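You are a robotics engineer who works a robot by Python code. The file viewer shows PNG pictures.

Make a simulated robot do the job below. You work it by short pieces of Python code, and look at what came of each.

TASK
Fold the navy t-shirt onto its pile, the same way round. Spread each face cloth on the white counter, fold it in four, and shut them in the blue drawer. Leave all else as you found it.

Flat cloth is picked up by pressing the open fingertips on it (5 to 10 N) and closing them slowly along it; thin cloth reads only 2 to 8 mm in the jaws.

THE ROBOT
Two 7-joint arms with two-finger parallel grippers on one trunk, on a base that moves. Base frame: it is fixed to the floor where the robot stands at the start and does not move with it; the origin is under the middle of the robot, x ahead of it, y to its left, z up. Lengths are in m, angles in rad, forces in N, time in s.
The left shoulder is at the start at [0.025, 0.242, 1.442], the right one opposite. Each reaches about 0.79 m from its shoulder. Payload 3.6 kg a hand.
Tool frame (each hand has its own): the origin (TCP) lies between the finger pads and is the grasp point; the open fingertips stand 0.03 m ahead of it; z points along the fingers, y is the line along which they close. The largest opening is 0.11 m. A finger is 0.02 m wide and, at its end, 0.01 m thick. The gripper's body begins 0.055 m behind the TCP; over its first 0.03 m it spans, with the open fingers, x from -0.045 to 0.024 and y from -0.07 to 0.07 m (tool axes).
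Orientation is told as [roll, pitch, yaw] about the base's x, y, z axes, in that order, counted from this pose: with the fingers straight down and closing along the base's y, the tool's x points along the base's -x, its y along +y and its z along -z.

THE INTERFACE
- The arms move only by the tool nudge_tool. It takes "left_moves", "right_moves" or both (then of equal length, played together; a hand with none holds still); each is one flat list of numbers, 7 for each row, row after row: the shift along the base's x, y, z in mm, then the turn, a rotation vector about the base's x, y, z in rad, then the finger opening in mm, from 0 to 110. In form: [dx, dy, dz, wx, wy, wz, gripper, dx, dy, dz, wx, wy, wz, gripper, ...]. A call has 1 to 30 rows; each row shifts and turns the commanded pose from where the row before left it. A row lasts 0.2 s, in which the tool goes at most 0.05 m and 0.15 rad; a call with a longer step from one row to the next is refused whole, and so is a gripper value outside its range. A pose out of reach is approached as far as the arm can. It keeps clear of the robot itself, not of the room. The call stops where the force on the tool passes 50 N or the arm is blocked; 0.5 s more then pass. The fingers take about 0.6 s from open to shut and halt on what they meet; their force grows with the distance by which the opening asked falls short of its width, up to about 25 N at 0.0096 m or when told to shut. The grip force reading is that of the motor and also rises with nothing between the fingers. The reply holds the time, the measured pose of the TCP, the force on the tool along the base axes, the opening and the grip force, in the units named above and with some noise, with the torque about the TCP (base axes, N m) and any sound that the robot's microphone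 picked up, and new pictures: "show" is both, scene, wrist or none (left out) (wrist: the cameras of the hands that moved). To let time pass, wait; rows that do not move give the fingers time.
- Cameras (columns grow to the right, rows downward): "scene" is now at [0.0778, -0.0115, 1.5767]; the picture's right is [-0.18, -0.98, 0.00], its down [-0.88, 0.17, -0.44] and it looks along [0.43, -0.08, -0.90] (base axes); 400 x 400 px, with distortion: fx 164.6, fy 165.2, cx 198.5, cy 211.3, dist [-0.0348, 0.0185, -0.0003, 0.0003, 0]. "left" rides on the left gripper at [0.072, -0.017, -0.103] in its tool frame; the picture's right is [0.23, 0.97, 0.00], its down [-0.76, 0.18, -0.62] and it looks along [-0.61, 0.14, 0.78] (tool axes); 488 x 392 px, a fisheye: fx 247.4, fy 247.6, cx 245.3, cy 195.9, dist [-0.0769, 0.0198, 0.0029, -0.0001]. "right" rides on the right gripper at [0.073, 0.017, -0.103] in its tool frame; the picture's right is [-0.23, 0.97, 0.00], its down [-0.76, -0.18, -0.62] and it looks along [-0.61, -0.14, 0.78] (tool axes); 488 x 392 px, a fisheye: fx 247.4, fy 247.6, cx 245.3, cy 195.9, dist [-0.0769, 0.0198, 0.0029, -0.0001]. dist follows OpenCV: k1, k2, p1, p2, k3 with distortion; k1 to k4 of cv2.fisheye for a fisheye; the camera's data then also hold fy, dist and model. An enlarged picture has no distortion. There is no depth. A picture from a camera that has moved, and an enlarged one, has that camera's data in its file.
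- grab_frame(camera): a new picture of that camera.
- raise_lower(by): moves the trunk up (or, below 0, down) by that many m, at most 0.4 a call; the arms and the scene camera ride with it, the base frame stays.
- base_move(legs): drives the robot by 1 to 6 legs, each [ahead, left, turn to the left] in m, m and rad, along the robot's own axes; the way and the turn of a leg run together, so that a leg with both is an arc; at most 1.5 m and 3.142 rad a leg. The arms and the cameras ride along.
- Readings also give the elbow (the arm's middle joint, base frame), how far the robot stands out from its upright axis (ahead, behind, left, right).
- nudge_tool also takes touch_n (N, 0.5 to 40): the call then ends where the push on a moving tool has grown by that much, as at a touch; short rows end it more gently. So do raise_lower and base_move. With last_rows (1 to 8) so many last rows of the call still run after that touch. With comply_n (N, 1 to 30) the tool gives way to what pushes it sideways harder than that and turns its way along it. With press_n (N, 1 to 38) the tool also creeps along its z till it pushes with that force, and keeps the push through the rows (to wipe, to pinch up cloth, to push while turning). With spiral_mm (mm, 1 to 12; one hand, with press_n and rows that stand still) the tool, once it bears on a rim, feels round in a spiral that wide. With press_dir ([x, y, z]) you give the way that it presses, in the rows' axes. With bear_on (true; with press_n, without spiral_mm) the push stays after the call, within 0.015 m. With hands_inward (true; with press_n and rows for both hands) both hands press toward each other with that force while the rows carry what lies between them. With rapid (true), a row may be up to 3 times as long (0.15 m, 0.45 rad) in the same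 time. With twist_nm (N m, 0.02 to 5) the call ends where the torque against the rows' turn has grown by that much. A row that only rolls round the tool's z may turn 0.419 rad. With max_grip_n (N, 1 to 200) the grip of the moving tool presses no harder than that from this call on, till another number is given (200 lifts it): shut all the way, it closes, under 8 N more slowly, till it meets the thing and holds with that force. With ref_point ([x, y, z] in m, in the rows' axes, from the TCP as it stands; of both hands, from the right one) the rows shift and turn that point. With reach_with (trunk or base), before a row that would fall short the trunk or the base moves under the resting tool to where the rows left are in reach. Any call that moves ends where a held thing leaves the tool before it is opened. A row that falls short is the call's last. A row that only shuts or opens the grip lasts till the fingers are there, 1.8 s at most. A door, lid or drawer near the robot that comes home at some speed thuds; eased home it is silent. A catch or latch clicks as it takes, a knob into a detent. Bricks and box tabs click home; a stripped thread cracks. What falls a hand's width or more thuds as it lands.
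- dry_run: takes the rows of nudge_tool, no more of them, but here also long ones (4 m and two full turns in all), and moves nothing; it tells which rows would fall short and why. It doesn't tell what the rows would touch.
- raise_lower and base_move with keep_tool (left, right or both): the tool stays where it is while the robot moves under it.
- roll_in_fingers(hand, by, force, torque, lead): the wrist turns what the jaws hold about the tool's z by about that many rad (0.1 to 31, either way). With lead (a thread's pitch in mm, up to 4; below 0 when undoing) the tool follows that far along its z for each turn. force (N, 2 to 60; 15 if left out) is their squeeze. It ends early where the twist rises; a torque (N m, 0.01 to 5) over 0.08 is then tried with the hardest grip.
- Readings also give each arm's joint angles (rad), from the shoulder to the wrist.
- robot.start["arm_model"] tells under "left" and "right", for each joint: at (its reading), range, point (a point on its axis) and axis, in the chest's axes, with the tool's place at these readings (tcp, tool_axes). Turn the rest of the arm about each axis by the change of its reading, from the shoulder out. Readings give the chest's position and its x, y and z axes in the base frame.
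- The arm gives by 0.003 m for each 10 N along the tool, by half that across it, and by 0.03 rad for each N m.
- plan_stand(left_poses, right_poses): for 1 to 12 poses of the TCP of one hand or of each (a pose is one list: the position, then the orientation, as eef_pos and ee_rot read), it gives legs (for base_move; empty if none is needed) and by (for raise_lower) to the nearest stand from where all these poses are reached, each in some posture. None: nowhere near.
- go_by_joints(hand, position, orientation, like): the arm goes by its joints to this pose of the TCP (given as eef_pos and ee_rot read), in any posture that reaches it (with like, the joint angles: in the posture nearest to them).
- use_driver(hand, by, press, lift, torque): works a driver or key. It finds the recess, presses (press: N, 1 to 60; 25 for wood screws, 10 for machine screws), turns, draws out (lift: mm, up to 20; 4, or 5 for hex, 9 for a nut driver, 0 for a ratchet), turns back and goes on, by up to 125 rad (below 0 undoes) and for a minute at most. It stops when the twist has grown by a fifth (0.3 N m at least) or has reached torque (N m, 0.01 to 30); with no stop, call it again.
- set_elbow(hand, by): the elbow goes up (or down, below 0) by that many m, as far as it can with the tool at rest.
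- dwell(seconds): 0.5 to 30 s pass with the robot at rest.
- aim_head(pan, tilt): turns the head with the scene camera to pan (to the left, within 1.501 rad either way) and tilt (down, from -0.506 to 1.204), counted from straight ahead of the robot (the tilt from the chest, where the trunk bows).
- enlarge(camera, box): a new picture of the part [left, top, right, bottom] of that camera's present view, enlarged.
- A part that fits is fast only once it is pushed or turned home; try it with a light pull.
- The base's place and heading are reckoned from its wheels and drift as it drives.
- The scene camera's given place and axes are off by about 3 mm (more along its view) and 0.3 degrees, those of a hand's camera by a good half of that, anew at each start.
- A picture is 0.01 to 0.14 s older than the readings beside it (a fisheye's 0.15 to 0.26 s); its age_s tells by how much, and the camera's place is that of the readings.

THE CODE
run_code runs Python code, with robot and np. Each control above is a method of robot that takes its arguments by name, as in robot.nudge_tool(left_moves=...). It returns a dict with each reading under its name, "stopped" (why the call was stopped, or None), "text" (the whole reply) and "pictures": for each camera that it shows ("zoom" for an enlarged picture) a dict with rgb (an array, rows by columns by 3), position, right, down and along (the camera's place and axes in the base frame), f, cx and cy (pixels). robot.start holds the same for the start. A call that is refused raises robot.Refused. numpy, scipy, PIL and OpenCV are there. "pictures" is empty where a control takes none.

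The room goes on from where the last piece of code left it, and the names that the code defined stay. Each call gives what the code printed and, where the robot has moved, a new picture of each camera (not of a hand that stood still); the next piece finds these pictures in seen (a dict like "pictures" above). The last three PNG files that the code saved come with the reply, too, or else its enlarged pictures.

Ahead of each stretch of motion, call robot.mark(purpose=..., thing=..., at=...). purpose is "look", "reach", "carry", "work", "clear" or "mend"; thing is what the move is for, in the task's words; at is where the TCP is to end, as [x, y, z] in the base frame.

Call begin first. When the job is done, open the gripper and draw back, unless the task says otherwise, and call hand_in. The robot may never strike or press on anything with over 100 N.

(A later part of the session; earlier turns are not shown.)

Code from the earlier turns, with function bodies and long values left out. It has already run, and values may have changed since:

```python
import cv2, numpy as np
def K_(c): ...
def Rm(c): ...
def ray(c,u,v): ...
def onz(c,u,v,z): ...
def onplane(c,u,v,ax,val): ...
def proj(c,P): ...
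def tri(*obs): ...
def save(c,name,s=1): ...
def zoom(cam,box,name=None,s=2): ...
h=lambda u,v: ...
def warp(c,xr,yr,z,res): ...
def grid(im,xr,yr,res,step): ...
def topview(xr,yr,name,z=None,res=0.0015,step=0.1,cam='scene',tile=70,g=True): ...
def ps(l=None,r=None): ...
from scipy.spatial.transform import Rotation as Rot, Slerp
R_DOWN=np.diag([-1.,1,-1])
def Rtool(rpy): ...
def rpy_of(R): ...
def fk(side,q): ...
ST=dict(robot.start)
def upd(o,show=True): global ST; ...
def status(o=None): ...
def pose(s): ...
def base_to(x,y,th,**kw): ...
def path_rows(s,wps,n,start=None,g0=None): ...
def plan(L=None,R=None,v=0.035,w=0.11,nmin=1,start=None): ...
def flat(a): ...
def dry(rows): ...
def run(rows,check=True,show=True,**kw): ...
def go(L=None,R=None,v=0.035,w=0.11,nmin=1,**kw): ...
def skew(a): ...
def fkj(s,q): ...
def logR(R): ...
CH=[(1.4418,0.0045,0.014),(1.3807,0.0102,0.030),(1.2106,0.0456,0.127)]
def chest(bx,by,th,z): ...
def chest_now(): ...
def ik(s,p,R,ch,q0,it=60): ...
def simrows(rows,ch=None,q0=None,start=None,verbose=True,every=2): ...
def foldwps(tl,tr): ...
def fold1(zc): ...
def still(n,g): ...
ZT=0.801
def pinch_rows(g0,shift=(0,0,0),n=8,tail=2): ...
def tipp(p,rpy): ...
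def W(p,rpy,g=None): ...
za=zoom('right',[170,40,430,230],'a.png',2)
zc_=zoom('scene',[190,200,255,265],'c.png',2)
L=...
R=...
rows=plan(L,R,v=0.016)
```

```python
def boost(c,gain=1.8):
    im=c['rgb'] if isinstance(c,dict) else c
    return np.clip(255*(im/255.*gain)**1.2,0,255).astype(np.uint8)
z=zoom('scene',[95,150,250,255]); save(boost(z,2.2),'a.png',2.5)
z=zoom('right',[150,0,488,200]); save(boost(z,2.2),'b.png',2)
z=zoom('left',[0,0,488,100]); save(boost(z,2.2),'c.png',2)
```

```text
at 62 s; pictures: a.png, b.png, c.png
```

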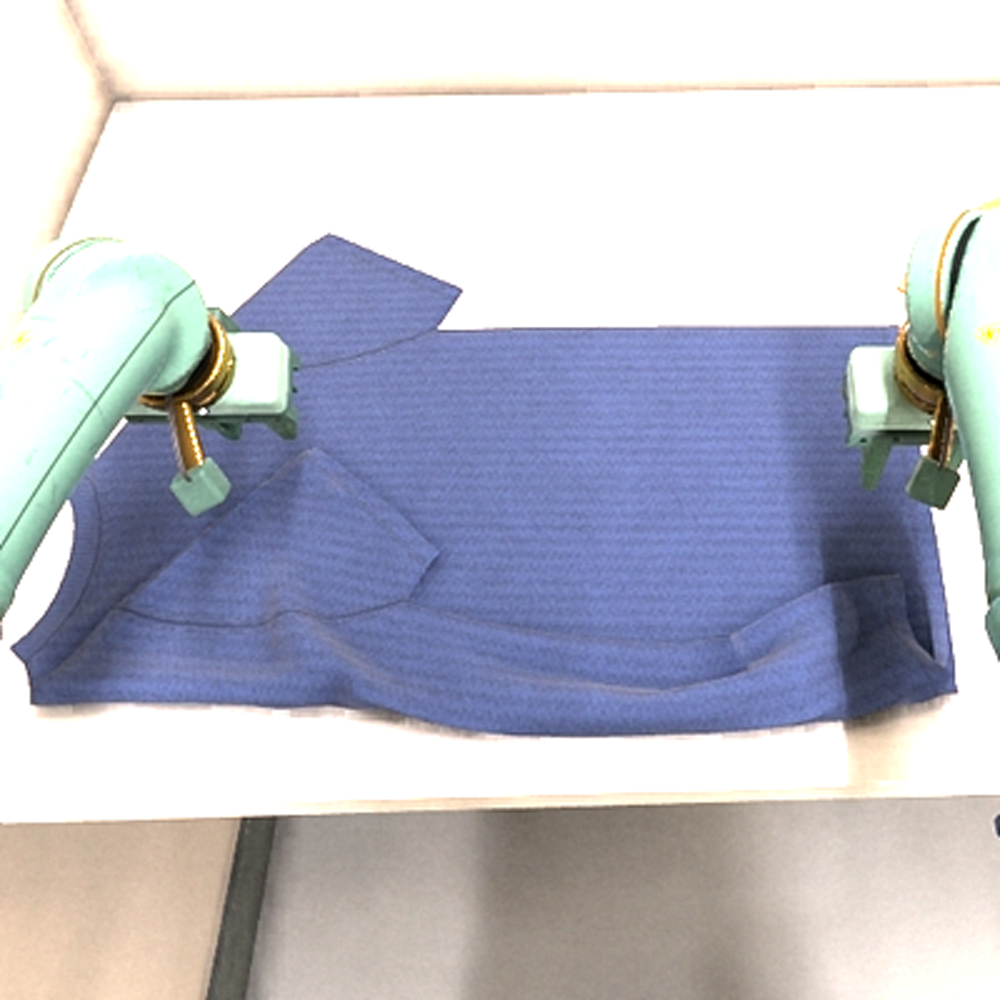

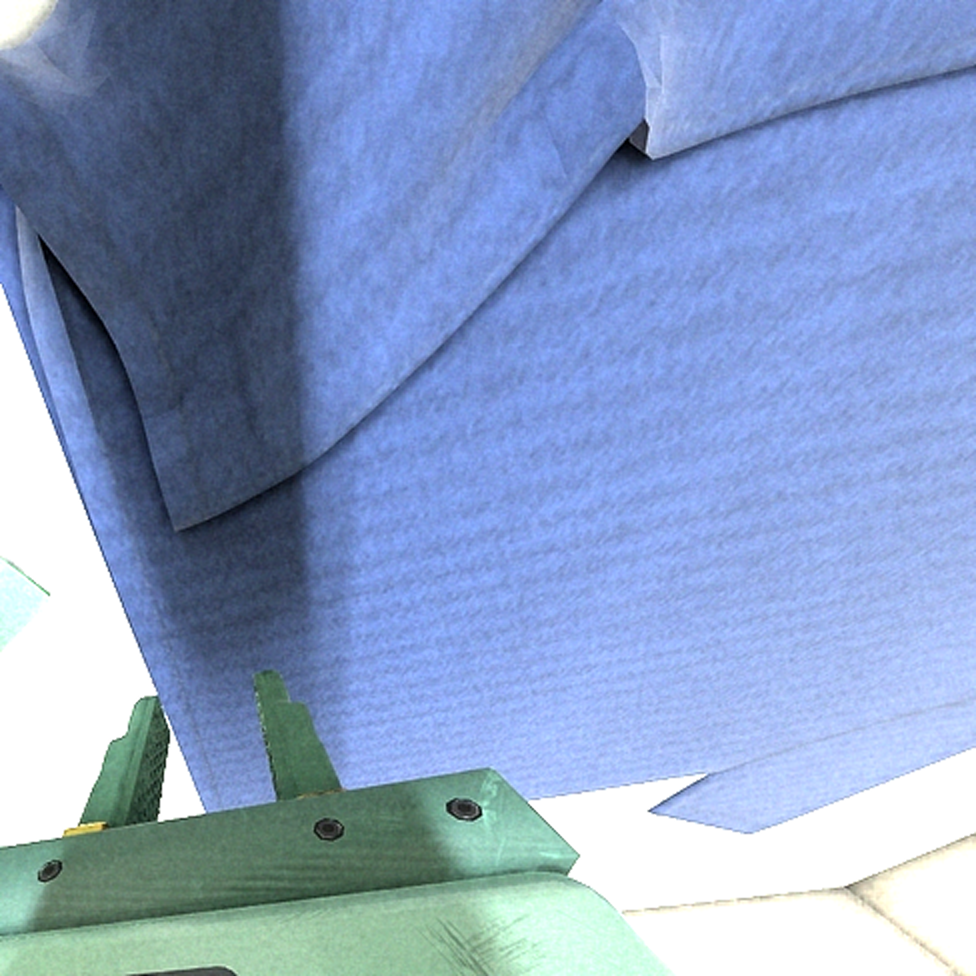

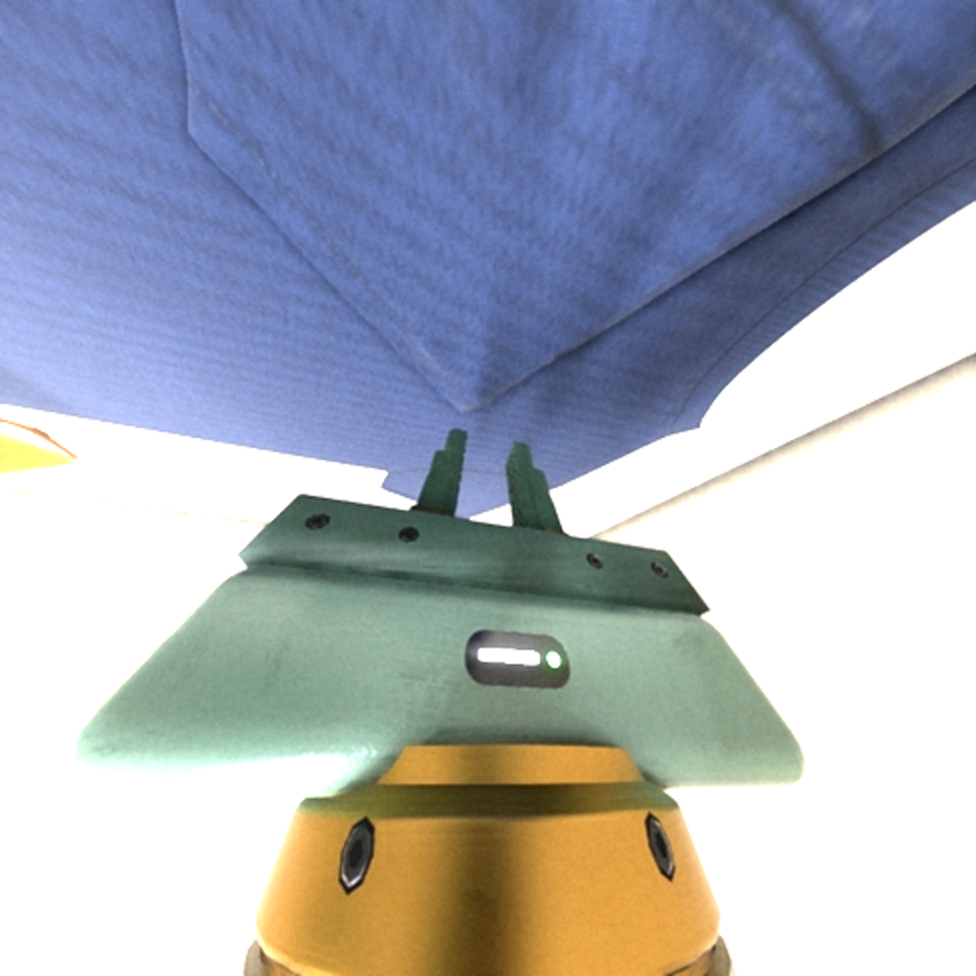

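```python
Y90=np.pi/2
def Rt(yaw,pitch=0,roll=0):
    """tool yawed about the vertical, then leaned about base y (pitch) and base x (roll)"""
    return Rot.from_euler('x',roll).as_matrix()@Rot.from_euler('y',pitch).as_matrix()@Rot.from_euler('z',yaw).as_matrix()@R_DOWN
def WT(p,yaw,pitch=0,roll=0,g=None):
    R=Rt(yaw,pitch,roll); return (np.array([p[0],p[1],ZT+p[2]])-0.03*R[:,2],R,g)
def farfold():
    L=[WT((0.975,0.775,0.02),Y90,-0.1),WT((0.91,0.775,0.11),Y90,-0.4),WT((0.83,0.775,0.15),Y90,-0.6),WT((0.765,0.775,0.145),Y90,-0.65),WT((0.70,0.775,0.085),Y90,-0.65),WT((0.635,0.775,0.02),Y90,-0.65)]
    R=[WT((0.868,0.275,0.015),Y90,-0.1),WT((0.84,0.275,0.045),Y90,-0.3),WT((0.80,0.275,0.058),Y90,-0.45),WT((0.77,0.275,0.055),Y90,-0.55),WT((0.75,0.275,0.038),Y90,-0.65),WT((0.728,0.275,0.015),Y90,-0.65)]
    return L,R
st={'left':WT((0.985,0.775,0),Y90)[:2],'right':WT((0.875,0.275,0),Y90)[:2]}
rows=plan(*farfold(),v=0.03,start=st)
q0={'left':[0.9,0.2,-0.4,0.6,1.0,-1.9,-0.8],'right':[0.6,-0.1,0,1.0,2.3,2.0,0.9]}
for b in [(0.31,0.50,-0.25,1.21),(0.33,0.50,-0.25,1.26),(0.33,0.52,-0.15,1.21)]:
    print(b); _=simrows(rows,ch=chest(*b),start=st,q0=q0,every=4)
print(ps([[0.985,0.775,0.831,0,0,Y90]],[[0.875,0.275,0.831,0,0,Y90]]))
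```

```text
(0.31, 0.5, -0.25, 1.21)
l 0 [0.98 0.78 0.84] err 0.112 q [ 0.8   0.49 -0.22  1.35  1.75 -2.83 -2.97] elb [0.66 0.81 1.01]
l 4 [0.9  0.78 0.94] err 0.059 q [ 0.59  0.56 -0.04  1.87  1.74 -2.83 -2.97] elb [0.61 0.84 0.98]
l 8 [0.79 0.78 0.98] err 0.037 q [ 0.23  0.53  0.21  2.43  1.71 -2.83 -2.97] elb [0.53 0.86 0.95]
l 12 [0.69 0.78 0.92] err 0.086 q [ 0.03  0.45  0.2   2.48  1.64 -2.83 -2.97] elb [0.47 0.85 0.93]
l 16 [0.62 0.78 0.84] err 0.020 q [-0.94  1.03 -0.06  2.48 -0.01 -1.15 -2.97] elb [0.37 1.01 1.1 ]
r 0 [0.87 0.28 0.84] err 0.000 q [ 0.96 -0.29 -0.04  0.81  2.33  1.98  0.9 ] elb [0.57 0.28 1.03]
r 4 [0.83 0.28 0.87] err 0.000 q [ 0.66 -0.26 -0.14  1.43  2.27  2.11  0.79] elb [0.51 0.29 0.96]
r 8 [0.78 0.28 0.89] err 0.000 q [ 0.37 -0.25 -0.18  1.86  2.29  2.04  0.77] elb [0.43 0.3  0.92]
r 12 [0.74 0.28 0.87] err 0.000 q [ 0.12 -0.26 -0.17  2.05  2.45  1.73  0.84] elb [0.36 0.33 0.91]
r 16 [0.71 0.28 0.84] err 0.000 q [-0.   -0.25 -0.16  2.07  2.53  1.59  0.87] elb [0.32 0.33 0.91]
(0.33, 0.5, -0.25, 1.26)
l 0 [0.98 0.78 0.84] err 0.104 q [ 1.68  0.73 -2.54  1.44  1.24 -0.66 -2.97] elb [0.73 0.85 1.24]
l 4 [0.9  0.78 0.94] err 0.027 q [ 1.97  1.02 -2.54  1.86  1.14 -0.88 -2.97] elb [0.67 0.93 1.29]
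l 8 [0.79 0.78 0.98] err 0.000 q [ 2.07  1.48 -2.54  2.38  0.83 -1.22 -2.85] elb [0.56 1.01 1.25]
l 12 [0.69 0.78 0.92] err 0.012 q [ 1.59  1.49 -2.54  2.48  0.27 -1.3  -2.46] elb [0.55 1.01 1.23]
l 16 [0.62 0.78 0.84] err 0.000 q [ 1.13  1.23 -2.53  2.39  0.02 -1.63 -1.96] elb [0.6  0.98 1.18]
r 0 [0.87 0.28 0.84] err 0.000 q [ 0.91 -0.29  0.01  0.68  2.4   1.76  0.99] elb [0.57 0.28 1.07]
r 4 [0.83 0.28 0.87] err 0.000 q [ 0.55 -0.28 -0.09  1.37  2.34  1.9   0.86] elb [0.5 0.3 1. ]
r 8 [0.78 0.28 0.89] err 0.000 q [ 0.25 -0.27 -0.12  1.79  2.39  1.81  0.83] elb [0.42 0.32 0.97]
r 12 [0.74 0.28 0.87] err 0.000 q [ 0.01 -0.28 -0.11  1.95  2.56  1.5   0.88] elb [0.35 0.34 0.96]
r 16 [0.71 0.28 0.84] err 0.000 q [-0.1  -0.27 -0.09  1.96  2.64  1.36  0.9 ] elb [0.32 0.34 0.96]
(0.33, 0.52, -0.15, 1.21)
l 0 [0.98 0.78 0.84] err 0.107 q [ 0.85  0.37 -0.3   1.33  1.71 -2.83 -2.97] elb [0.66 0.82 1.01]
l 4 [0.9  0.78 0.94] err 0.051 q [ 0.66  0.45 -0.18  1.87  1.69 -2.83 -2.97] elb [0.62 0.85 0.98]
l 8 [0.79 0.78 0.98] err 0.029 q [ 0.32  0.45  0.    2.44  1.62 -2.83 -2.97] elb [0.53 0.87 0.94]
l 12 [0.69 0.78 0.92] err 0.048 q [ 0.75  1.41 -1.35  2.48  0.62 -1.36 -2.78] elb [0.53 1.04 1.15]
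l 16 [0.62 0.78 0.84] err 0.024 q [ 1.28  1.16 -2.54  2.48  0.12 -1.69 -2.04] elb [0.59 1.01 1.13]
r 0 [0.87 0.28 0.84] err 0.000 q [ 0.78 -0.13 -0.07  1.18  2.28  2.24  0.74] elb [0.57 0.28 0.98]
r 4 [0.83 0.28 0.87] err 0.000 q [ 0.55 -0.11 -0.1   1.66  2.27  2.27  0.71] elb [0.52 0.29 0.94]
r 8 [0.78 0.28 0.89] err 0.000 q [ 0.28 -0.13 -0.09  2.04  2.32  2.14  0.73] elb [0.44 0.3  0.91]
r 12 [0.74 0.28 0.87] err 0.000 q [ 0.02 -0.19 -0.04  2.2   2.51  1.77  0.81] elb [0.36 0.33 0.9 ]
r 16 [0.71 0.28 0.84] err 0.000 q [-0.1  -0.21 -0.02  2.22  2.6   1.61  0.84] elb [0.33 0.34 0.9 ]
legs: [[0.225, 0.15, 0.0], [0.0, 0.0, -0.262]]
by: -0.2
at 62 s; pictures: scene
```

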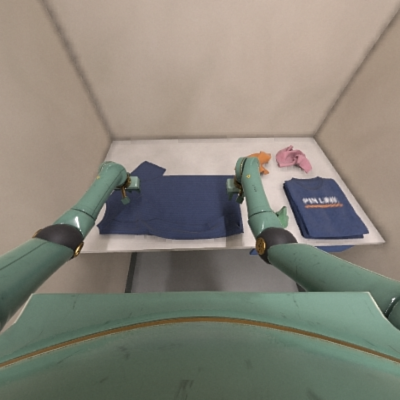

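```python
def farfold(yl,yr=Y90):
    L=[WT((0.975,0.775,0.02),yl,-0.05),WT((0.91,0.775,0.11),yl,-0.25),WT((0.83,0.775,0.15),yl,-0.45),WT((0.765,0.775,0.145),yl,-0.5),WT((0.70,0.775,0.085),yl,-0.55),WT((0.635,0.775,0.02),yl,-0.55)]
    R=[WT((0.868,0.275,0.015),yr,-0.1),WT((0.84,0.275,0.045),yr,-0.3),WT((0.80,0.275,0.058),yr,-0.45),WT((0.77,0.275,0.055),yr,-0.55),WT((0.75,0.275,0.038),yr,-0.65),WT((0.728,0.275,0.015),yr,-0.65)]
    return L,R
for yl in (Y90,-Y90):
    st={'left':WT((0.985,0.775,0),yl)[:2],'right':WT((0.875,0.275,0),Y90)[:2]}
    rows=plan(*farfold(yl),v=0.03,start=st)
    q0={'left':[0.9,0.2,-0.4,0.6,1.0,-1.9,0.7+yl],'right':[0.6,-0.1,0,1.0,2.3,2.0,0.9]}
    for b in [(0.31,0.50,-0.25,1.21),(0.335,0.50,-0.3,1.27)]:
        print(yl,b); _=simrows({'left':rows['left']},ch=chest(*b),start=st,q0=q0,every=3)
```

```text
1.5707963267948966 (0.31, 0.5, -0.25, 1.21)
l 0 [0.98 0.78 0.84] err 0.000 q [ 0.95  0.46 -0.21  0.84  1.12 -1.98  2.32] elb [0.68 0.79 1.04]
l 3 [0.93 0.78 0.92] err 0.000 q [ 0.67  0.54 -0.04  1.52  1.39 -2.38  2.71] elb [0.63 0.83 0.99]
l 6 [0.85 0.78 0.97] err 0.003 q [ 0.44  1.02 -0.2   2.04  1.57 -2.02  2.97] elb [0.57 0.95 1.06]
l 9 [0.76 0.78 0.97] err 0.005 q [ 0.11  0.4   0.36  2.46  1.57 -2.68  2.97] elb [0.49 0.84 0.92]
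l 12 [0.69 0.78 0.92] err 0.036 q [ 0.13 -0.26  0.72  2.48  1.   -2.42  2.  ] elb [0.44 0.65 0.9 ]
l 15 [0.63 0.78 0.86] err 0.030 q [-0.37 -0.37  0.67  2.48  0.83 -1.67  1.6 ] elb [0.29 0.65 0.94]
l 16 [0.62 0.78 0.85] err 0.025 q [-0.46 -0.37  0.63  2.48  0.8  -1.56  1.57] elb [0.27 0.66 0.95]
1.5707963267948966 (0.335, 0.5, -0.3, 1.27)
l 0 [0.98 0.78 0.84] err 0.000 q [ 0.79  0.5  -0.23  0.81  1.08 -1.78  2.24] elb [0.69 0.79 1.08]
l 3 [0.93 0.78 0.92] err 0.000 q [ 0.45  0.62 -0.07  1.54  1.28 -2.09  2.61] elb [0.62 0.85 1.04]
l 6 [0.85 0.78 0.97] err 0.000 q [ 0.12  0.71  0.1   2.06  1.34 -2.13  2.82] elb [0.55 0.9  1.04]
l 9 [0.76 0.78 0.97] err 0.000 q [-0.28  0.63  0.3   2.44  1.17 -2.01  2.8 ] elb [0.45 0.92 1.03]
l 12 [0.69 0.78 0.92] err 0.010 q [-0.55  0.23  0.37  2.48  0.79 -1.65  2.31] elb [0.33 0.84 1.01]
l 15 [0.63 0.78 0.86] err 0.000 q [-0.82  0.05  0.31  2.42  0.51 -1.18  2.06] elb [0.24 0.81 1.05]
l 16 [0.62 0.78 0.85] err 0.000 q [-0.85  0.03  0.29  2.39  0.47 -1.11  2.03] elb [0.24 0.8  1.06]
-1.5707963267948966 (0.31, 0.5, -0.25, 1.21)
l 0 [0.98 0.78 0.84] err 0.000 q [ 0.95  0.46 -0.21  0.84  1.12 -1.98 -0.82] elb [0.68 0.79 1.04]
l 3 [0.93 0.78 0.92] err 0.000 q [ 0.67  0.53 -0.04  1.52  1.39 -2.38 -0.43] elb [0.63 0.83 0.99]
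l 6 [0.85 0.78 0.97] err 0.000 q [ 0.41  0.64  0.08  2.05  1.6  -2.53 -0.13] elb [0.57 0.88 0.98]
l 9 [0.76 0.78 0.97] err 0.000 q [ 0.06  0.61  0.28  2.46  1.57 -2.49 -0.09] elb [0.49 0.9  0.96]
l 12 [0.69 0.78 0.92] err 0.036 q [ 0.06 -0.18  0.65  2.48  1.05 -2.39 -1.04] elb [0.42 0.68 0.9 ]
l 15 [0.63 0.78 0.86] err 0.030 q [-0.37 -0.37  0.67  2.48  0.83 -1.67 -1.54] elb [0.29 0.65 0.94]
l 16 [0.62 0.78 0.85] err 0.025 q [-0.46 -0.37  0.63  2.48  0.8  -1.56 -1.57] elb [0.27 0.66 0.95]
-1.5707963267948966 (0.335, 0.5, -0.3, 1.27)
l 0 [0.98 0.78 0.84] err 0.000 q [ 0.79  0.5  -0.23  0.81  1.08 -1.78 -0.9 ] elb [0.69 0.79 1.08]
l 3 [0.93 0.78 0.92] err 0.000 q [ 0.45  0.62 -0.07  1.54  1.28 -2.09 -0.53] elb [0.62 0.85 1.04]
l 6 [0.85 0.78 0.97] err 0.000 q [ 0.12  0.71  0.1   2.06  1.34 -2.13 -0.32] elb [0.55 0.9  1.04]
l 9 [0.76 0.78 0.97] err 0.000 q [-0.28  0.63  0.3   2.44  1.17 -2.01 -0.34] elb [0.45 0.92 1.03]
l 12 [0.69 0.78 0.92] err 0.010 q [-0.55  0.23  0.37  2.48  0.79 -1.65 -0.83] elb [0.33 0.84 1.01]
l 15 [0.63 0.78 0.86] err 0.000 q [-0.82  0.05  0.31  2.42  0.51 -1.18 -1.09] elb [0.24 0.81 1.05]
l 16 [0.62 0.78 0.85] err 0.000 q [-0.85  0.03  0.29  2.39  0.47 -1.11 -1.12] elb [0.24 0.8  1.06]
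at 62 s; pictures: none, as the robot has not moved
```

```python
def pre_base(wp,bx,by,th,dz=0):
    """pose to hold now so that, after driving to (bx,by,th) and a trunk move dz, the hand is at wp"""
    x0,y0,t0=ST['robot x, y, heading']; Rz=Rot.from_euler('z',t0-th).as_matrix()
    p=Rz@(np.array(wp[0])-[bx,by,0])+[x0,y0,0]-np.array([0,0,dz]); R=wp[1] if np.ndim(wp[1])==2 else Rtool(wp[1])
    return (p,Rz@R,wp[2])
B=(0.33,0.50,-0.28)
tl=pre_base(WT((0.965,0.775,0.045),-Y90,-0.1,g=36),*B,dz=-0.065); tr=pre_base(WT((0.87,0.277,0.045),Y90,0,g=36),*B,dz=-0.065)
print(tl[0],tr[0])
robot.mark(purpose='work',thing='navy t-shirt, smooth the flap',at=[0.63,0.50,0.845])
R=[W((0.58,0.44,0.06),(0,0,0),60),W((0.522,0.505,0.04),(0,0,0),64),W((0.524,0.508,0.014),(0,0,0),64),W((0.58,0.508,0.011),(0,0,0),64),W((0.635,0.508,0.010),(0,0,0),64),W((0.65,0.49,0.05),(0,0,0.1),60)]
rows=plan(None,R,v=0.025); _=simrows(rows,every=5); run(rows)
z=zoom('scene',[95,150,250,255]); save(boost(z,2.2),'a.png',2.5)
rows=plan([tl],[tr],v=0.035,w=0.13); _=simrows(rows,every=5); print(dry(rows))
```

```text
[0.658  0.9026 0.9409] [0.7027 0.3982 0.941 ]
r 0 [0.67 0.31 0.89] err 0.000 q [ 0.66 -0.21  0.07  0.99  2.38  1.76  2.64] elb [0.36 0.29 1.1 ]
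r 5 [0.6  0.41 0.89] err 0.000 q [ 0.52 -0.37 -0.09  1.12  2.21  1.97  2.72] elb [0.32 0.34 1.09]
r 10 [0.52 0.5  0.87] err 0.008 q [ 0.37 -0.37 -0.44  1.19  2.3   2.03  2.97] elb [0.27 0.35 1.07]
r 15 [0.62 0.51 0.84] err 0.048 q [ 0.69 -0.37 -0.23  0.69  2.57  1.65  2.97] elb [0.35 0.34 1.12]
r 18 [0.65 0.49 0.88] err 0.024 q [ 0.86 -0.37 -0.28  0.52  2.64  1.64  2.97] elb [0.39 0.34 1.16]
DRY: right hand would fall short: row 9, 10, 11, 12, 15, 16, 17 (row 9: the arm would meet the robot's body; short by 0.03 m and 0.0 rad; the last pose is in reach with the trunk moved by -0.15 m; with reach_with the robot looks for a place from which the rows are in reach)
Traceback (most recent call last):
  File "code32", line 12, in <module>
    rows=plan(None,R,v=0.025); _=simrows(rows,every=5); run(rows)
                                                        ~~~^^^^^^
  File "code9", line 57, in run
    if 'every row is in reach' not in t: print('DRY:',t); raise RuntimeError('not in reach')
                                                          ^^^^^^^^^^^^^^^^^^^^^^^^^^^^^^^^^^
RuntimeError: not in reach
at 62 s; pictures: scene
```

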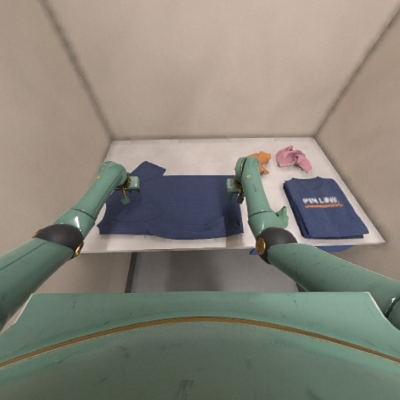

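```python
L=[WT((0.60,0.60,0.06),0,-0.2,-0.1,g=55),WT((0.522,0.515,0.04),0,-0.1,-0.2,g=14),WT((0.524,0.512,0.014),0,-0.1,-0.2,g=14),WT((0.58,0.512,0.011),0,-0.2,-0.2,g=14),WT((0.635,0.512,0.010),0,-0.3,-0.2,g=14),WT((0.65,0.54,0.05),-0.1,-0.3,-0.15,g=20)]
rows=plan(L,None,v=0.025); _=simrows(rows,every=4); print(dry(rows))
L2=[WT((0.60,0.60,0.06),0,-0.2,0,g=55),WT((0.522,0.515,0.04),0,-0.1,0,g=64),WT((0.524,0.512,0.014),0,-0.1,0,g=64),WT((0.58,0.512,0.011),0,-0.2,0,g=64),WT((0.635,0.512,0.010),0,-0.35,0,g=64),WT((0.65,0.54,0.05),-0.1,-0.35,0,g=60)]
rows2=plan(L2,None,v=0.025); _=simrows(rows2,every=4); print(dry(rows2))
```

```text
l 0 [0.72 0.76 0.89] err 0.000 q [ 0.7   0.32 -0.46  0.97  0.81 -1.31  0.57] elb [0.36 0.79 1.11]
l 4 [0.66 0.68 0.89] err 0.000 q [ 0.54  0.27 -0.46  1.29  0.86 -1.6   0.84] elb [0.33 0.78 1.08]
l 8 [0.6  0.61 0.89] err 0.000 q [ 0.42  0.18 -0.49  1.48  0.89 -1.83  1.06] elb [0.3  0.75 1.06]
l 12 [0.52 0.53 0.88] err 0.000 q [ 0.28  0.08 -0.56  1.6   0.89 -1.9   1.21] elb [0.26 0.72 1.04]
l 16 [0.57 0.52 0.84] err 0.000 q [ 0.39  0.05 -0.61  1.33  0.76 -1.57  1.06] elb [0.29 0.71 1.05]
l 20 [0.64 0.53 0.87] err 0.000 q [ 0.55  0.05 -0.62  1.17  0.72 -1.46  0.92] elb [0.33 0.71 1.07]
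l 21 [0.64 0.54 0.88] err 0.000 q [ 0.55  0.07 -0.61  1.23  0.75 -1.53  0.92] elb [0.33 0.71 1.07]
every row is in reach
l 0 [0.72 0.75 0.89] err 0.000 q [ 0.7   0.32 -0.46  0.97  0.81 -1.31  0.57] elb [0.36 0.79 1.11]
l 4 [0.66 0.68 0.89] err 0.000 q [ 0.55  0.26 -0.48  1.28  0.81 -1.63  0.87] elb [0.33 0.77 1.08]
l 8 [0.6  0.6  0.89] err 0.000 q [ 0.44  0.14 -0.52  1.46  0.82 -1.89  1.11] elb [0.3  0.74 1.06]
l 12 [0.53 0.52 0.88] err 0.000 q [ 0.31 -0.01 -0.6   1.54  0.77 -2.05  1.3 ] elb [0.27 0.69 1.04]
l 16 [0.57 0.51 0.84] err 0.000 q [ 0.44 -0.01 -0.69  1.26  0.65 -1.72  1.2 ] elb [0.3  0.69 1.05]
l 20 [0.64 0.53 0.87] err 0.000 q [ 0.58  0.03 -0.74  1.15  0.59 -1.52  1.05] elb [0.34 0.7  1.08]
l 21 [0.64 0.54 0.88] err 0.000 q [ 0.58  0.06 -0.72  1.22  0.63 -1.58  1.04] elb [0.34 0.71 1.08]
every row is in reach
at 62 s; pictures: scene
```

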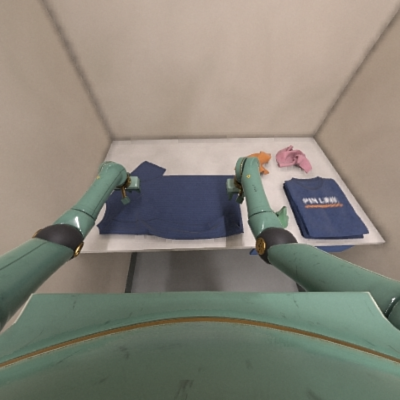

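```python
L2=[WT((0.60,0.60,0.06),0,-0.2,0,g=55),WT((0.522,0.515,0.042),0,-0.1,0,g=64),WT((0.524,0.512,0.016),0,-0.1,0,g=64),WT((0.58,0.512,0.013),0,-0.2,0,g=64),WT((0.63,0.512,0.013),0,-0.3,0,g=64),WT((0.65,0.56,0.06),-0.15,-0.3,0,g=60)]
go(L2,None,v=0.025)
z=zoom('scene',[95,150,250,255]); save(boost(z,2.2),'a.png',2.5)
```

```text
L [0.6416 0.5603 0.8897] [ 0.04 -0.3  -0.15] F [0.0, -0.3, 0.2] w 0.0591 g 0.1 elb [0.34 0.72 1.08] q [ 0.58  0.08 -0.66  1.25  0.72 -1.67  0.96]
R [0.6759 0.2947 0.891 ] [ 0.   -0.14  0.  ] F [-0.2, 0.0, 0.0] w 0.0381 g 0.1 elb [0.36 0.28 1.1 ] q [ 0.67 -0.19  0.08  0.97  2.4   1.74  2.64]
base [0.1227, 0.4685, -0.009] chest [0.139, 0.4668, 1.335] [ 0.999 -0.008 -0.048] t 67.1
  > left joints allow a turn about the tool's z of: [4.363, -1.745]
at 67 s; pictures: scene, left, a.png
```

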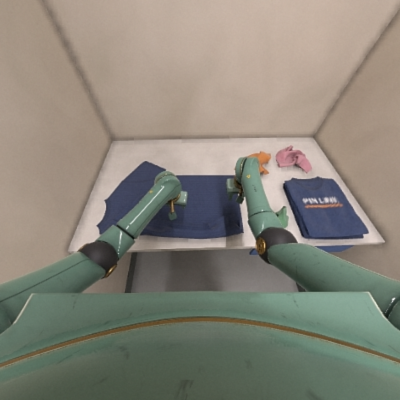

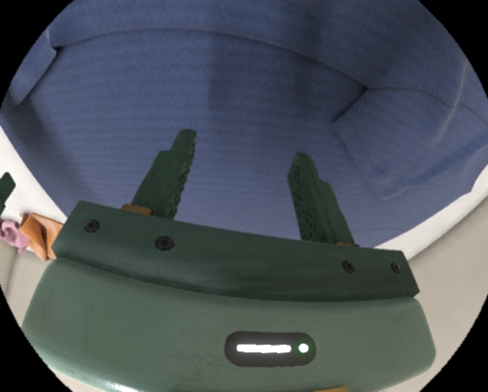

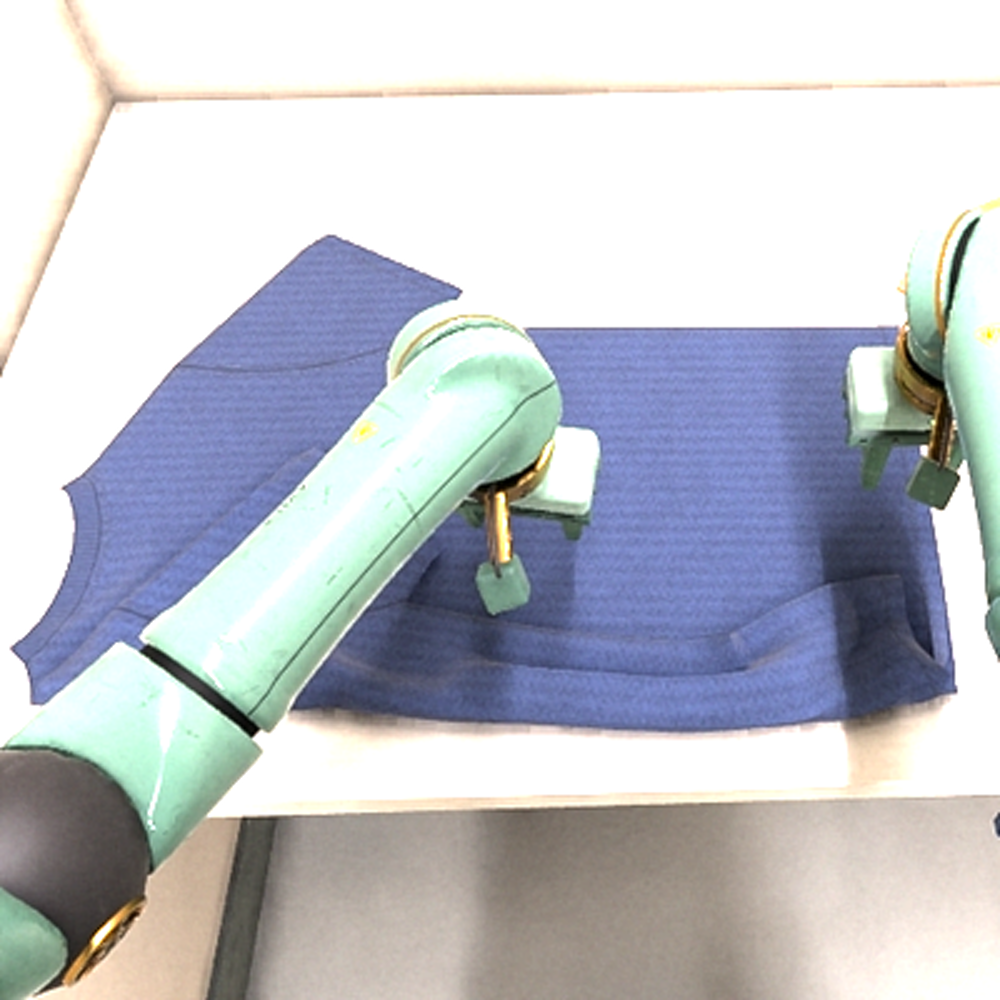

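```python
robot.mark(purpose='reach',thing='navy t-shirt, far sleeve and hem corner',at=[0.985,0.775,0.84])
tl=pre_base(WT((0.90,0.70,0.05),-Y90,-0.15,g=36),*B,dz=-0.065); tr=pre_base(WT((0.86,0.25,0.05),Y90,-0.1,g=36),*B,dz=-0.065)
rows=plan([tl],[tr],v=0.035,w=0.13); _=simrows(rows,every=6); run(rows,show=False)
base_to(*B)
print(ST['stands out'])
```

```text
l 0 [0.64 0.57 0.89] err 0.000 q [ 0.58  0.11 -0.65  1.27  0.75 -1.68  0.92] elb [0.34 0.72 1.08]
l 6 [0.63 0.68 0.92] err 0.000 q [ 0.57  0.39 -0.62  1.45  1.06 -1.81  0.41] elb [0.33 0.81 1.09]
l 12 [0.62 0.79 0.94] err 0.000 q [ 0.58  0.64 -0.59  1.5   1.29 -1.84 -0.17] elb [0.32 0.88 1.12]
l 14 [0.61 0.81 0.95] err 0.000 q [ 0.59  0.69 -0.58  1.49  1.33 -1.85 -0.33] elb [0.31 0.89 1.13]
r 0 [0.68 0.3  0.89] err 0.000 q [ 0.68 -0.19  0.07  0.96  2.41  1.74  2.58] elb [0.36 0.28 1.1 ]
r 6 [0.69 0.33 0.92] err 0.000 q [ 0.74 -0.15 -0.12  0.92  2.54  1.81  1.89] elb [0.38 0.27 1.12]
r 12 [0.7  0.36 0.94] err 0.000 q [ 0.85 -0.13 -0.3   0.82  2.69  1.84  1.22] elb [0.4  0.27 1.14]
r 14 [0.7  0.37 0.95] err 0.000 q [ 0.89 -0.13 -0.35  0.79  2.72  1.84  1.05] elb [0.4  0.27 1.15]
L [0.8986 0.7044 0.9462] [ 0.15 -0.   -1.56] F [-0.2, 0.0, -0.1] w 0.0351 g 0.0 elb [0.63 0.87 1.14] q [ 0.59  0.71 -0.61  1.5   1.34 -1.83 -0.32]
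R [0.864  0.2547 0.9458] [-0.1  -0.01  1.58] F [-0.5, -0.3, 0.0] w 0.0381 g 0.1 elb [0.56 0.25 1.15] q [ 0.87 -0.18 -0.22  0.8   2.6   1.86  0.99]
base [0.3343, 0.4971, -0.269] chest [0.3505, 0.4944, 1.3354] [ 0.962 -0.267 -0.048] t 74.1
[0.63, 0.32, 0.51, 0.3]
at 74 s; pictures: scene, right, left
```

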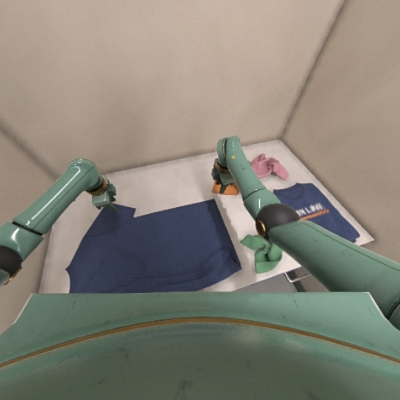

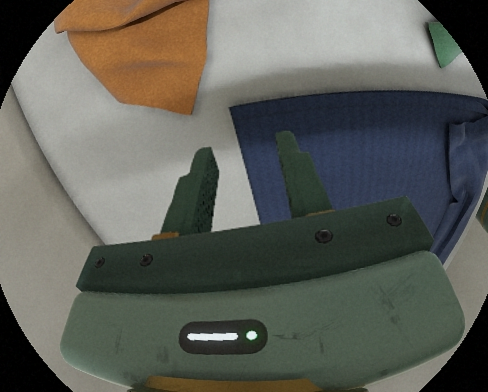

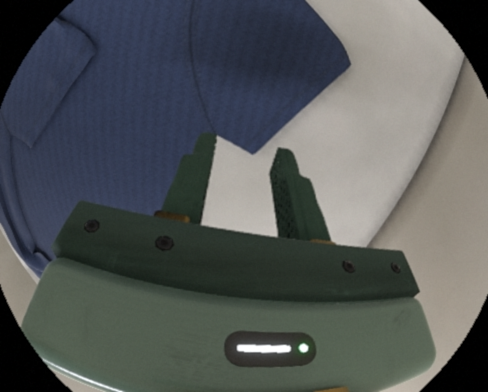

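```python
L1,R1=seen['left'],seen['right']
print('tip',onz(L1,350,64,ZT+.002),'low',onz(L1,253,154,ZT+.002),'hem',onz(R1,230,107,ZT+.002),'orange',onz(R1,192,114,ZT+.004))
T=topview((0.4,1.15),(0.1,1.05),'a.png',res=0.001,tile=100,step=0.05)
upd(robot.raise_lower(by=-0.065))
```

```text
tip [1.0226 0.7826 0.803 ] low [0.9448 0.6448 0.803 ] hem [0.8954 0.2575 0.803 ] orange [0.9375 0.2553 0.805 ]
L [0.8985 0.7052 0.8818] [ 0.15 -0.   -1.56] F [-0.2, 0.0, 0.1] w 0.0351 g 0.1 elb [0.65 0.89 1.09] q [ 0.69  0.83 -0.79  1.56  1.4  -1.72 -0.26]
R [0.8642 0.255  0.8811] [-0.1  -0.01  1.58] F [-0.1, 0.1, 0.0] w 0.0381 g 0.0 elb [0.56 0.31 1.08] q [ 0.84 -0.41  0.28  0.92  2.09  1.86  0.74]
base [0.3343, 0.4971, -0.269] chest [0.363, 0.4915, 1.2701] [ 0.96  -0.267 -0.083] t 75.4
at 75 s; pictures: scene, right, left, a.png
```

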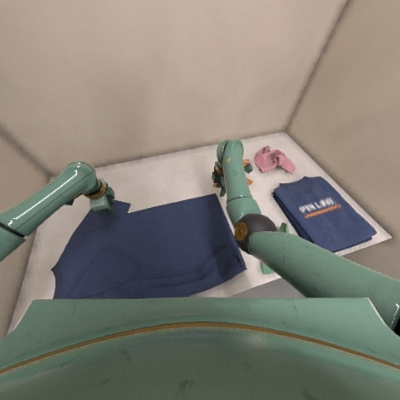

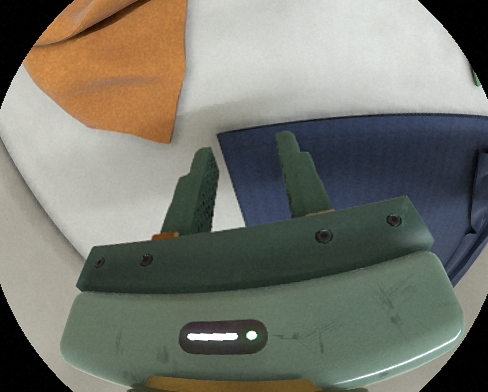

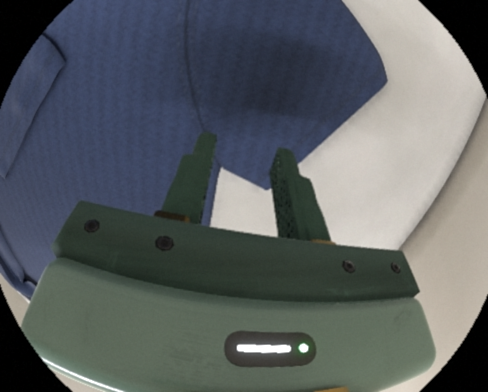

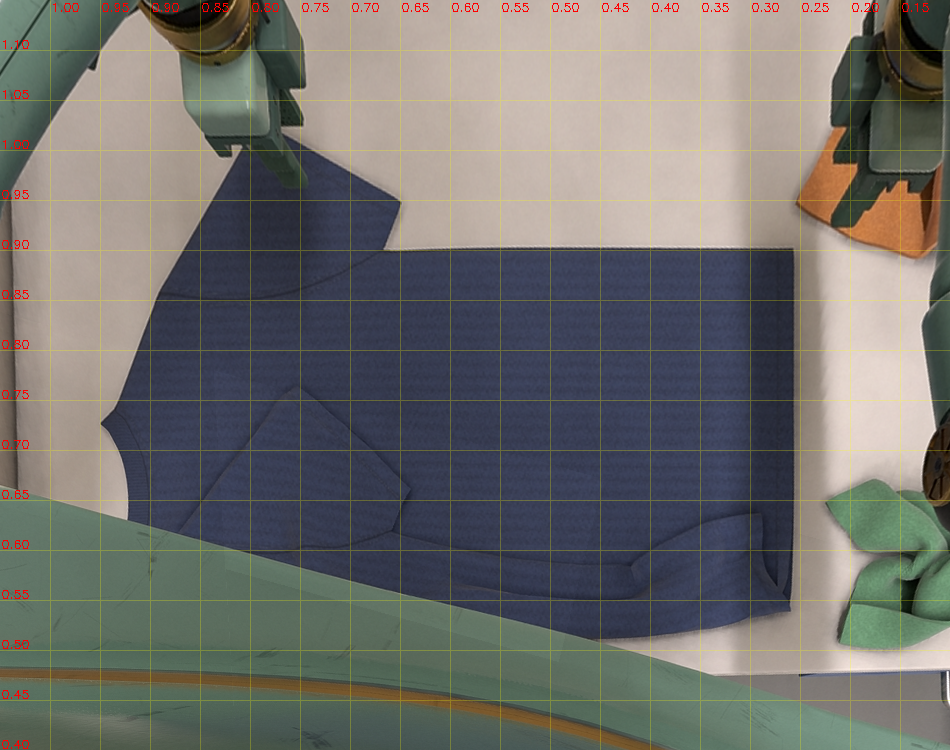

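```python
CH.append((1.2701,0.030,0.083))
L2_,R2_=seen['left'],seen['right']
print('tip',onz(L2_,387,80,ZT+.002),'hem',onz(R2_,218,134,ZT+.002))
L=[WT((0.975,0.765,0.025),-Y90,-0.03,g=34),WT((0.987,0.776,0.007),-Y90,0,g=34)]
R=[WT((0.868,0.268,0.025),Y90,-0.02,g=34),WT((0.868,0.273,0.006),Y90,0,g=34)]
rows=plan(L,R,v=0.025); _=simrows(rows,every=6); run(rows,show=False)
o=run({'left':still(7,34),'right':still(7,34)},check=False,press_n=7)
```

```text
tip [1.0257 0.7843 0.803 ] hem [0.8959 0.2586 0.803 ]
l 0 [0.91 0.71 0.88] err 0.000 q [ 0.72  0.81 -0.78  1.49  1.42 -1.72 -0.32] elb [0.65 0.88 1.1 ]
l 5 [0.99 0.78 0.84] err 0.000 q [ 1.01  0.53 -0.76  0.54  1.39 -1.56 -0.97] elb [0.71 0.79 1.12]
r 0 [0.86 0.26 0.88] err 0.000 q [ 0.85 -0.37  0.2   0.9   2.16  1.88  0.78] elb [0.56 0.3  1.08]
r 5 [0.87 0.27 0.84] err 0.000 q [ 1.07 -0.33  0.28  0.32  2.25  1.56  1.07] elb [0.6  0.27 1.13]
L [0.9882 0.7756 0.8323] [ 0.   -0.   -1.57] F [-0.3, -0.2, 6.7] w 0.0343 g 0.0 elb [0.72 0.78 1.12] q [ 1.03  0.51 -0.76  0.48  1.38 -1.53 -1.01]
R [0.8665 0.2736 0.8314] [0.   0.   1.57] F [0.1, 0.0, 0.6] w 0.034 g 0.1 elb [0.6  0.27 1.14] q [ 1.11 -0.31  0.24  0.22  2.32  1.49  1.13]
base [0.3343, 0.4971, -0.269] chest [0.3631, 0.4909, 1.2695] [ 0.96  -0.267 -0.083] t 78.7
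  > right hand out of reach, approached as far as the arm can: row 3 (row 3: the arm is stretched; short by 0.0 m and 0.0 rad)
  > left joints allow a turn about the tool's z of: [1.92, -4.014]
  > right joints allow a turn about the tool's z of: [0.0, 0.0]
at 79 s; pictures: scene, right, left
```

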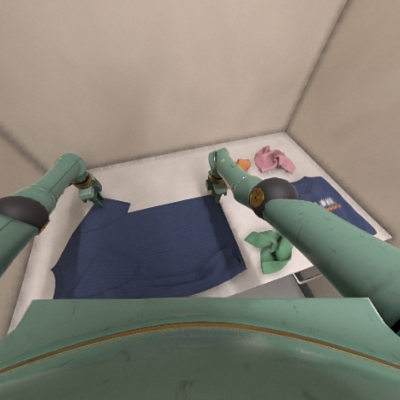

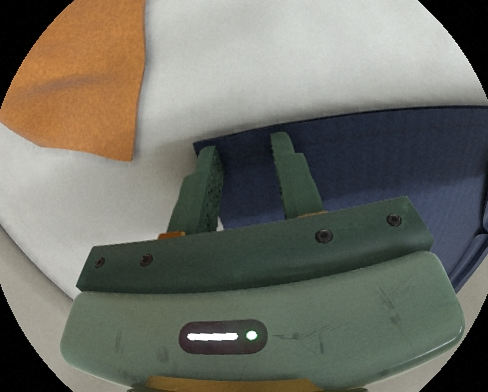

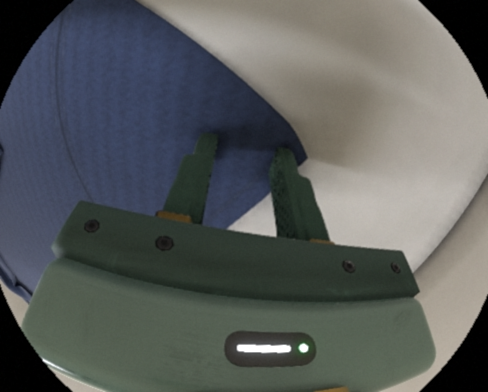

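```python
upd(robot.raise_lower(by=-0.03,keep_tool='both'))
o=run({'left':still(4,34),'right':still(4,34)},check=False,press_n=7)
if ST['left_force'][2]>5 and ST['right_force'][2]>5:
    robot.mark(purpose='work',thing='navy t-shirt, far side',at=[0.972,0.776,0.85])
    o=run({'left':pinch_rows(34,(-15,0,0),n=7),'right':pinch_rows(34,(-15,0,0),n=7)},check=False,press_n=7)
```

```text
L [0.988  0.7757 0.8324] [ 0.   -0.   -1.57] F [0.4, 0.4, 5.2] w 0.0343 g 0.1 elb [0.71 0.82 1.09] q [ 0.98  0.61 -0.74  0.75  1.44 -1.68 -0.84]
R [0.8677 0.2728 0.8312] [0.   0.   1.57] F [0.0, 0.0, 0.9] w 0.034 g 0.0 elb [0.58 0.29 1.07] q [ 0.95 -0.35  0.14  0.65  2.23  1.83  0.92]
base [0.3343, 0.4971, -0.269] chest [0.3696, 0.4893, 1.2425] [ 0.958 -0.266 -0.102] t 81.0
L [0.988  0.7757 0.8323] [ 0.   -0.   -1.57] F [0.0, 0.6, 7.4] w 0.0343 g 0.0 elb [0.71 0.82 1.09] q [ 0.98  0.61 -0.74  0.74  1.44 -1.68 -0.84]
R [0.8678 0.2728 0.8305] [0.   0.   1.57] F [-1.2, 0.0, 5.6] w 0.0343 g 0.4 elb [0.58 0.28 1.07] q [ 0.96 -0.35  0.14  0.63  2.24  1.81  0.93]
base [0.3343, 0.4971, -0.269] chest [0.3688, 0.4893, 1.2424] [ 0.959 -0.266 -0.102] t 82.0
  > left joints allow a turn about the tool's z of: [2.094, -3.84]
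  > right joints allow a turn about the tool's z of: [2.094, -4.014]
L [0.9739 0.7749 0.8321] [ 0.01 -0.   -1.57] F [1.6, 0.2, 6.9] w 0.0057 g 3.1 elb [0.7  0.84 1.08] q [ 0.91  0.67 -0.73  0.9   1.46 -1.71 -0.75]
R [0.8543 0.2729 0.8305] [-0.    0.    1.57] F [1.4, -0.2, 6.7] w 0.0062 g 3.2 elb [0.57 0.29 1.05] q [ 0.86 -0.36  0.11  0.82  2.19  1.91  0.85]
base [0.3343, 0.4971, -0.269] chest [0.3692, 0.4892, 1.2424] [ 0.958 -0.266 -0.102] t 84.0
  > left joints allow a turn about the tool's z of: [2.269, -3.665]
  > right joints allow a turn about the tool's z of: [2.094, -4.014]
at 84 s; pictures: scene, right, left
```

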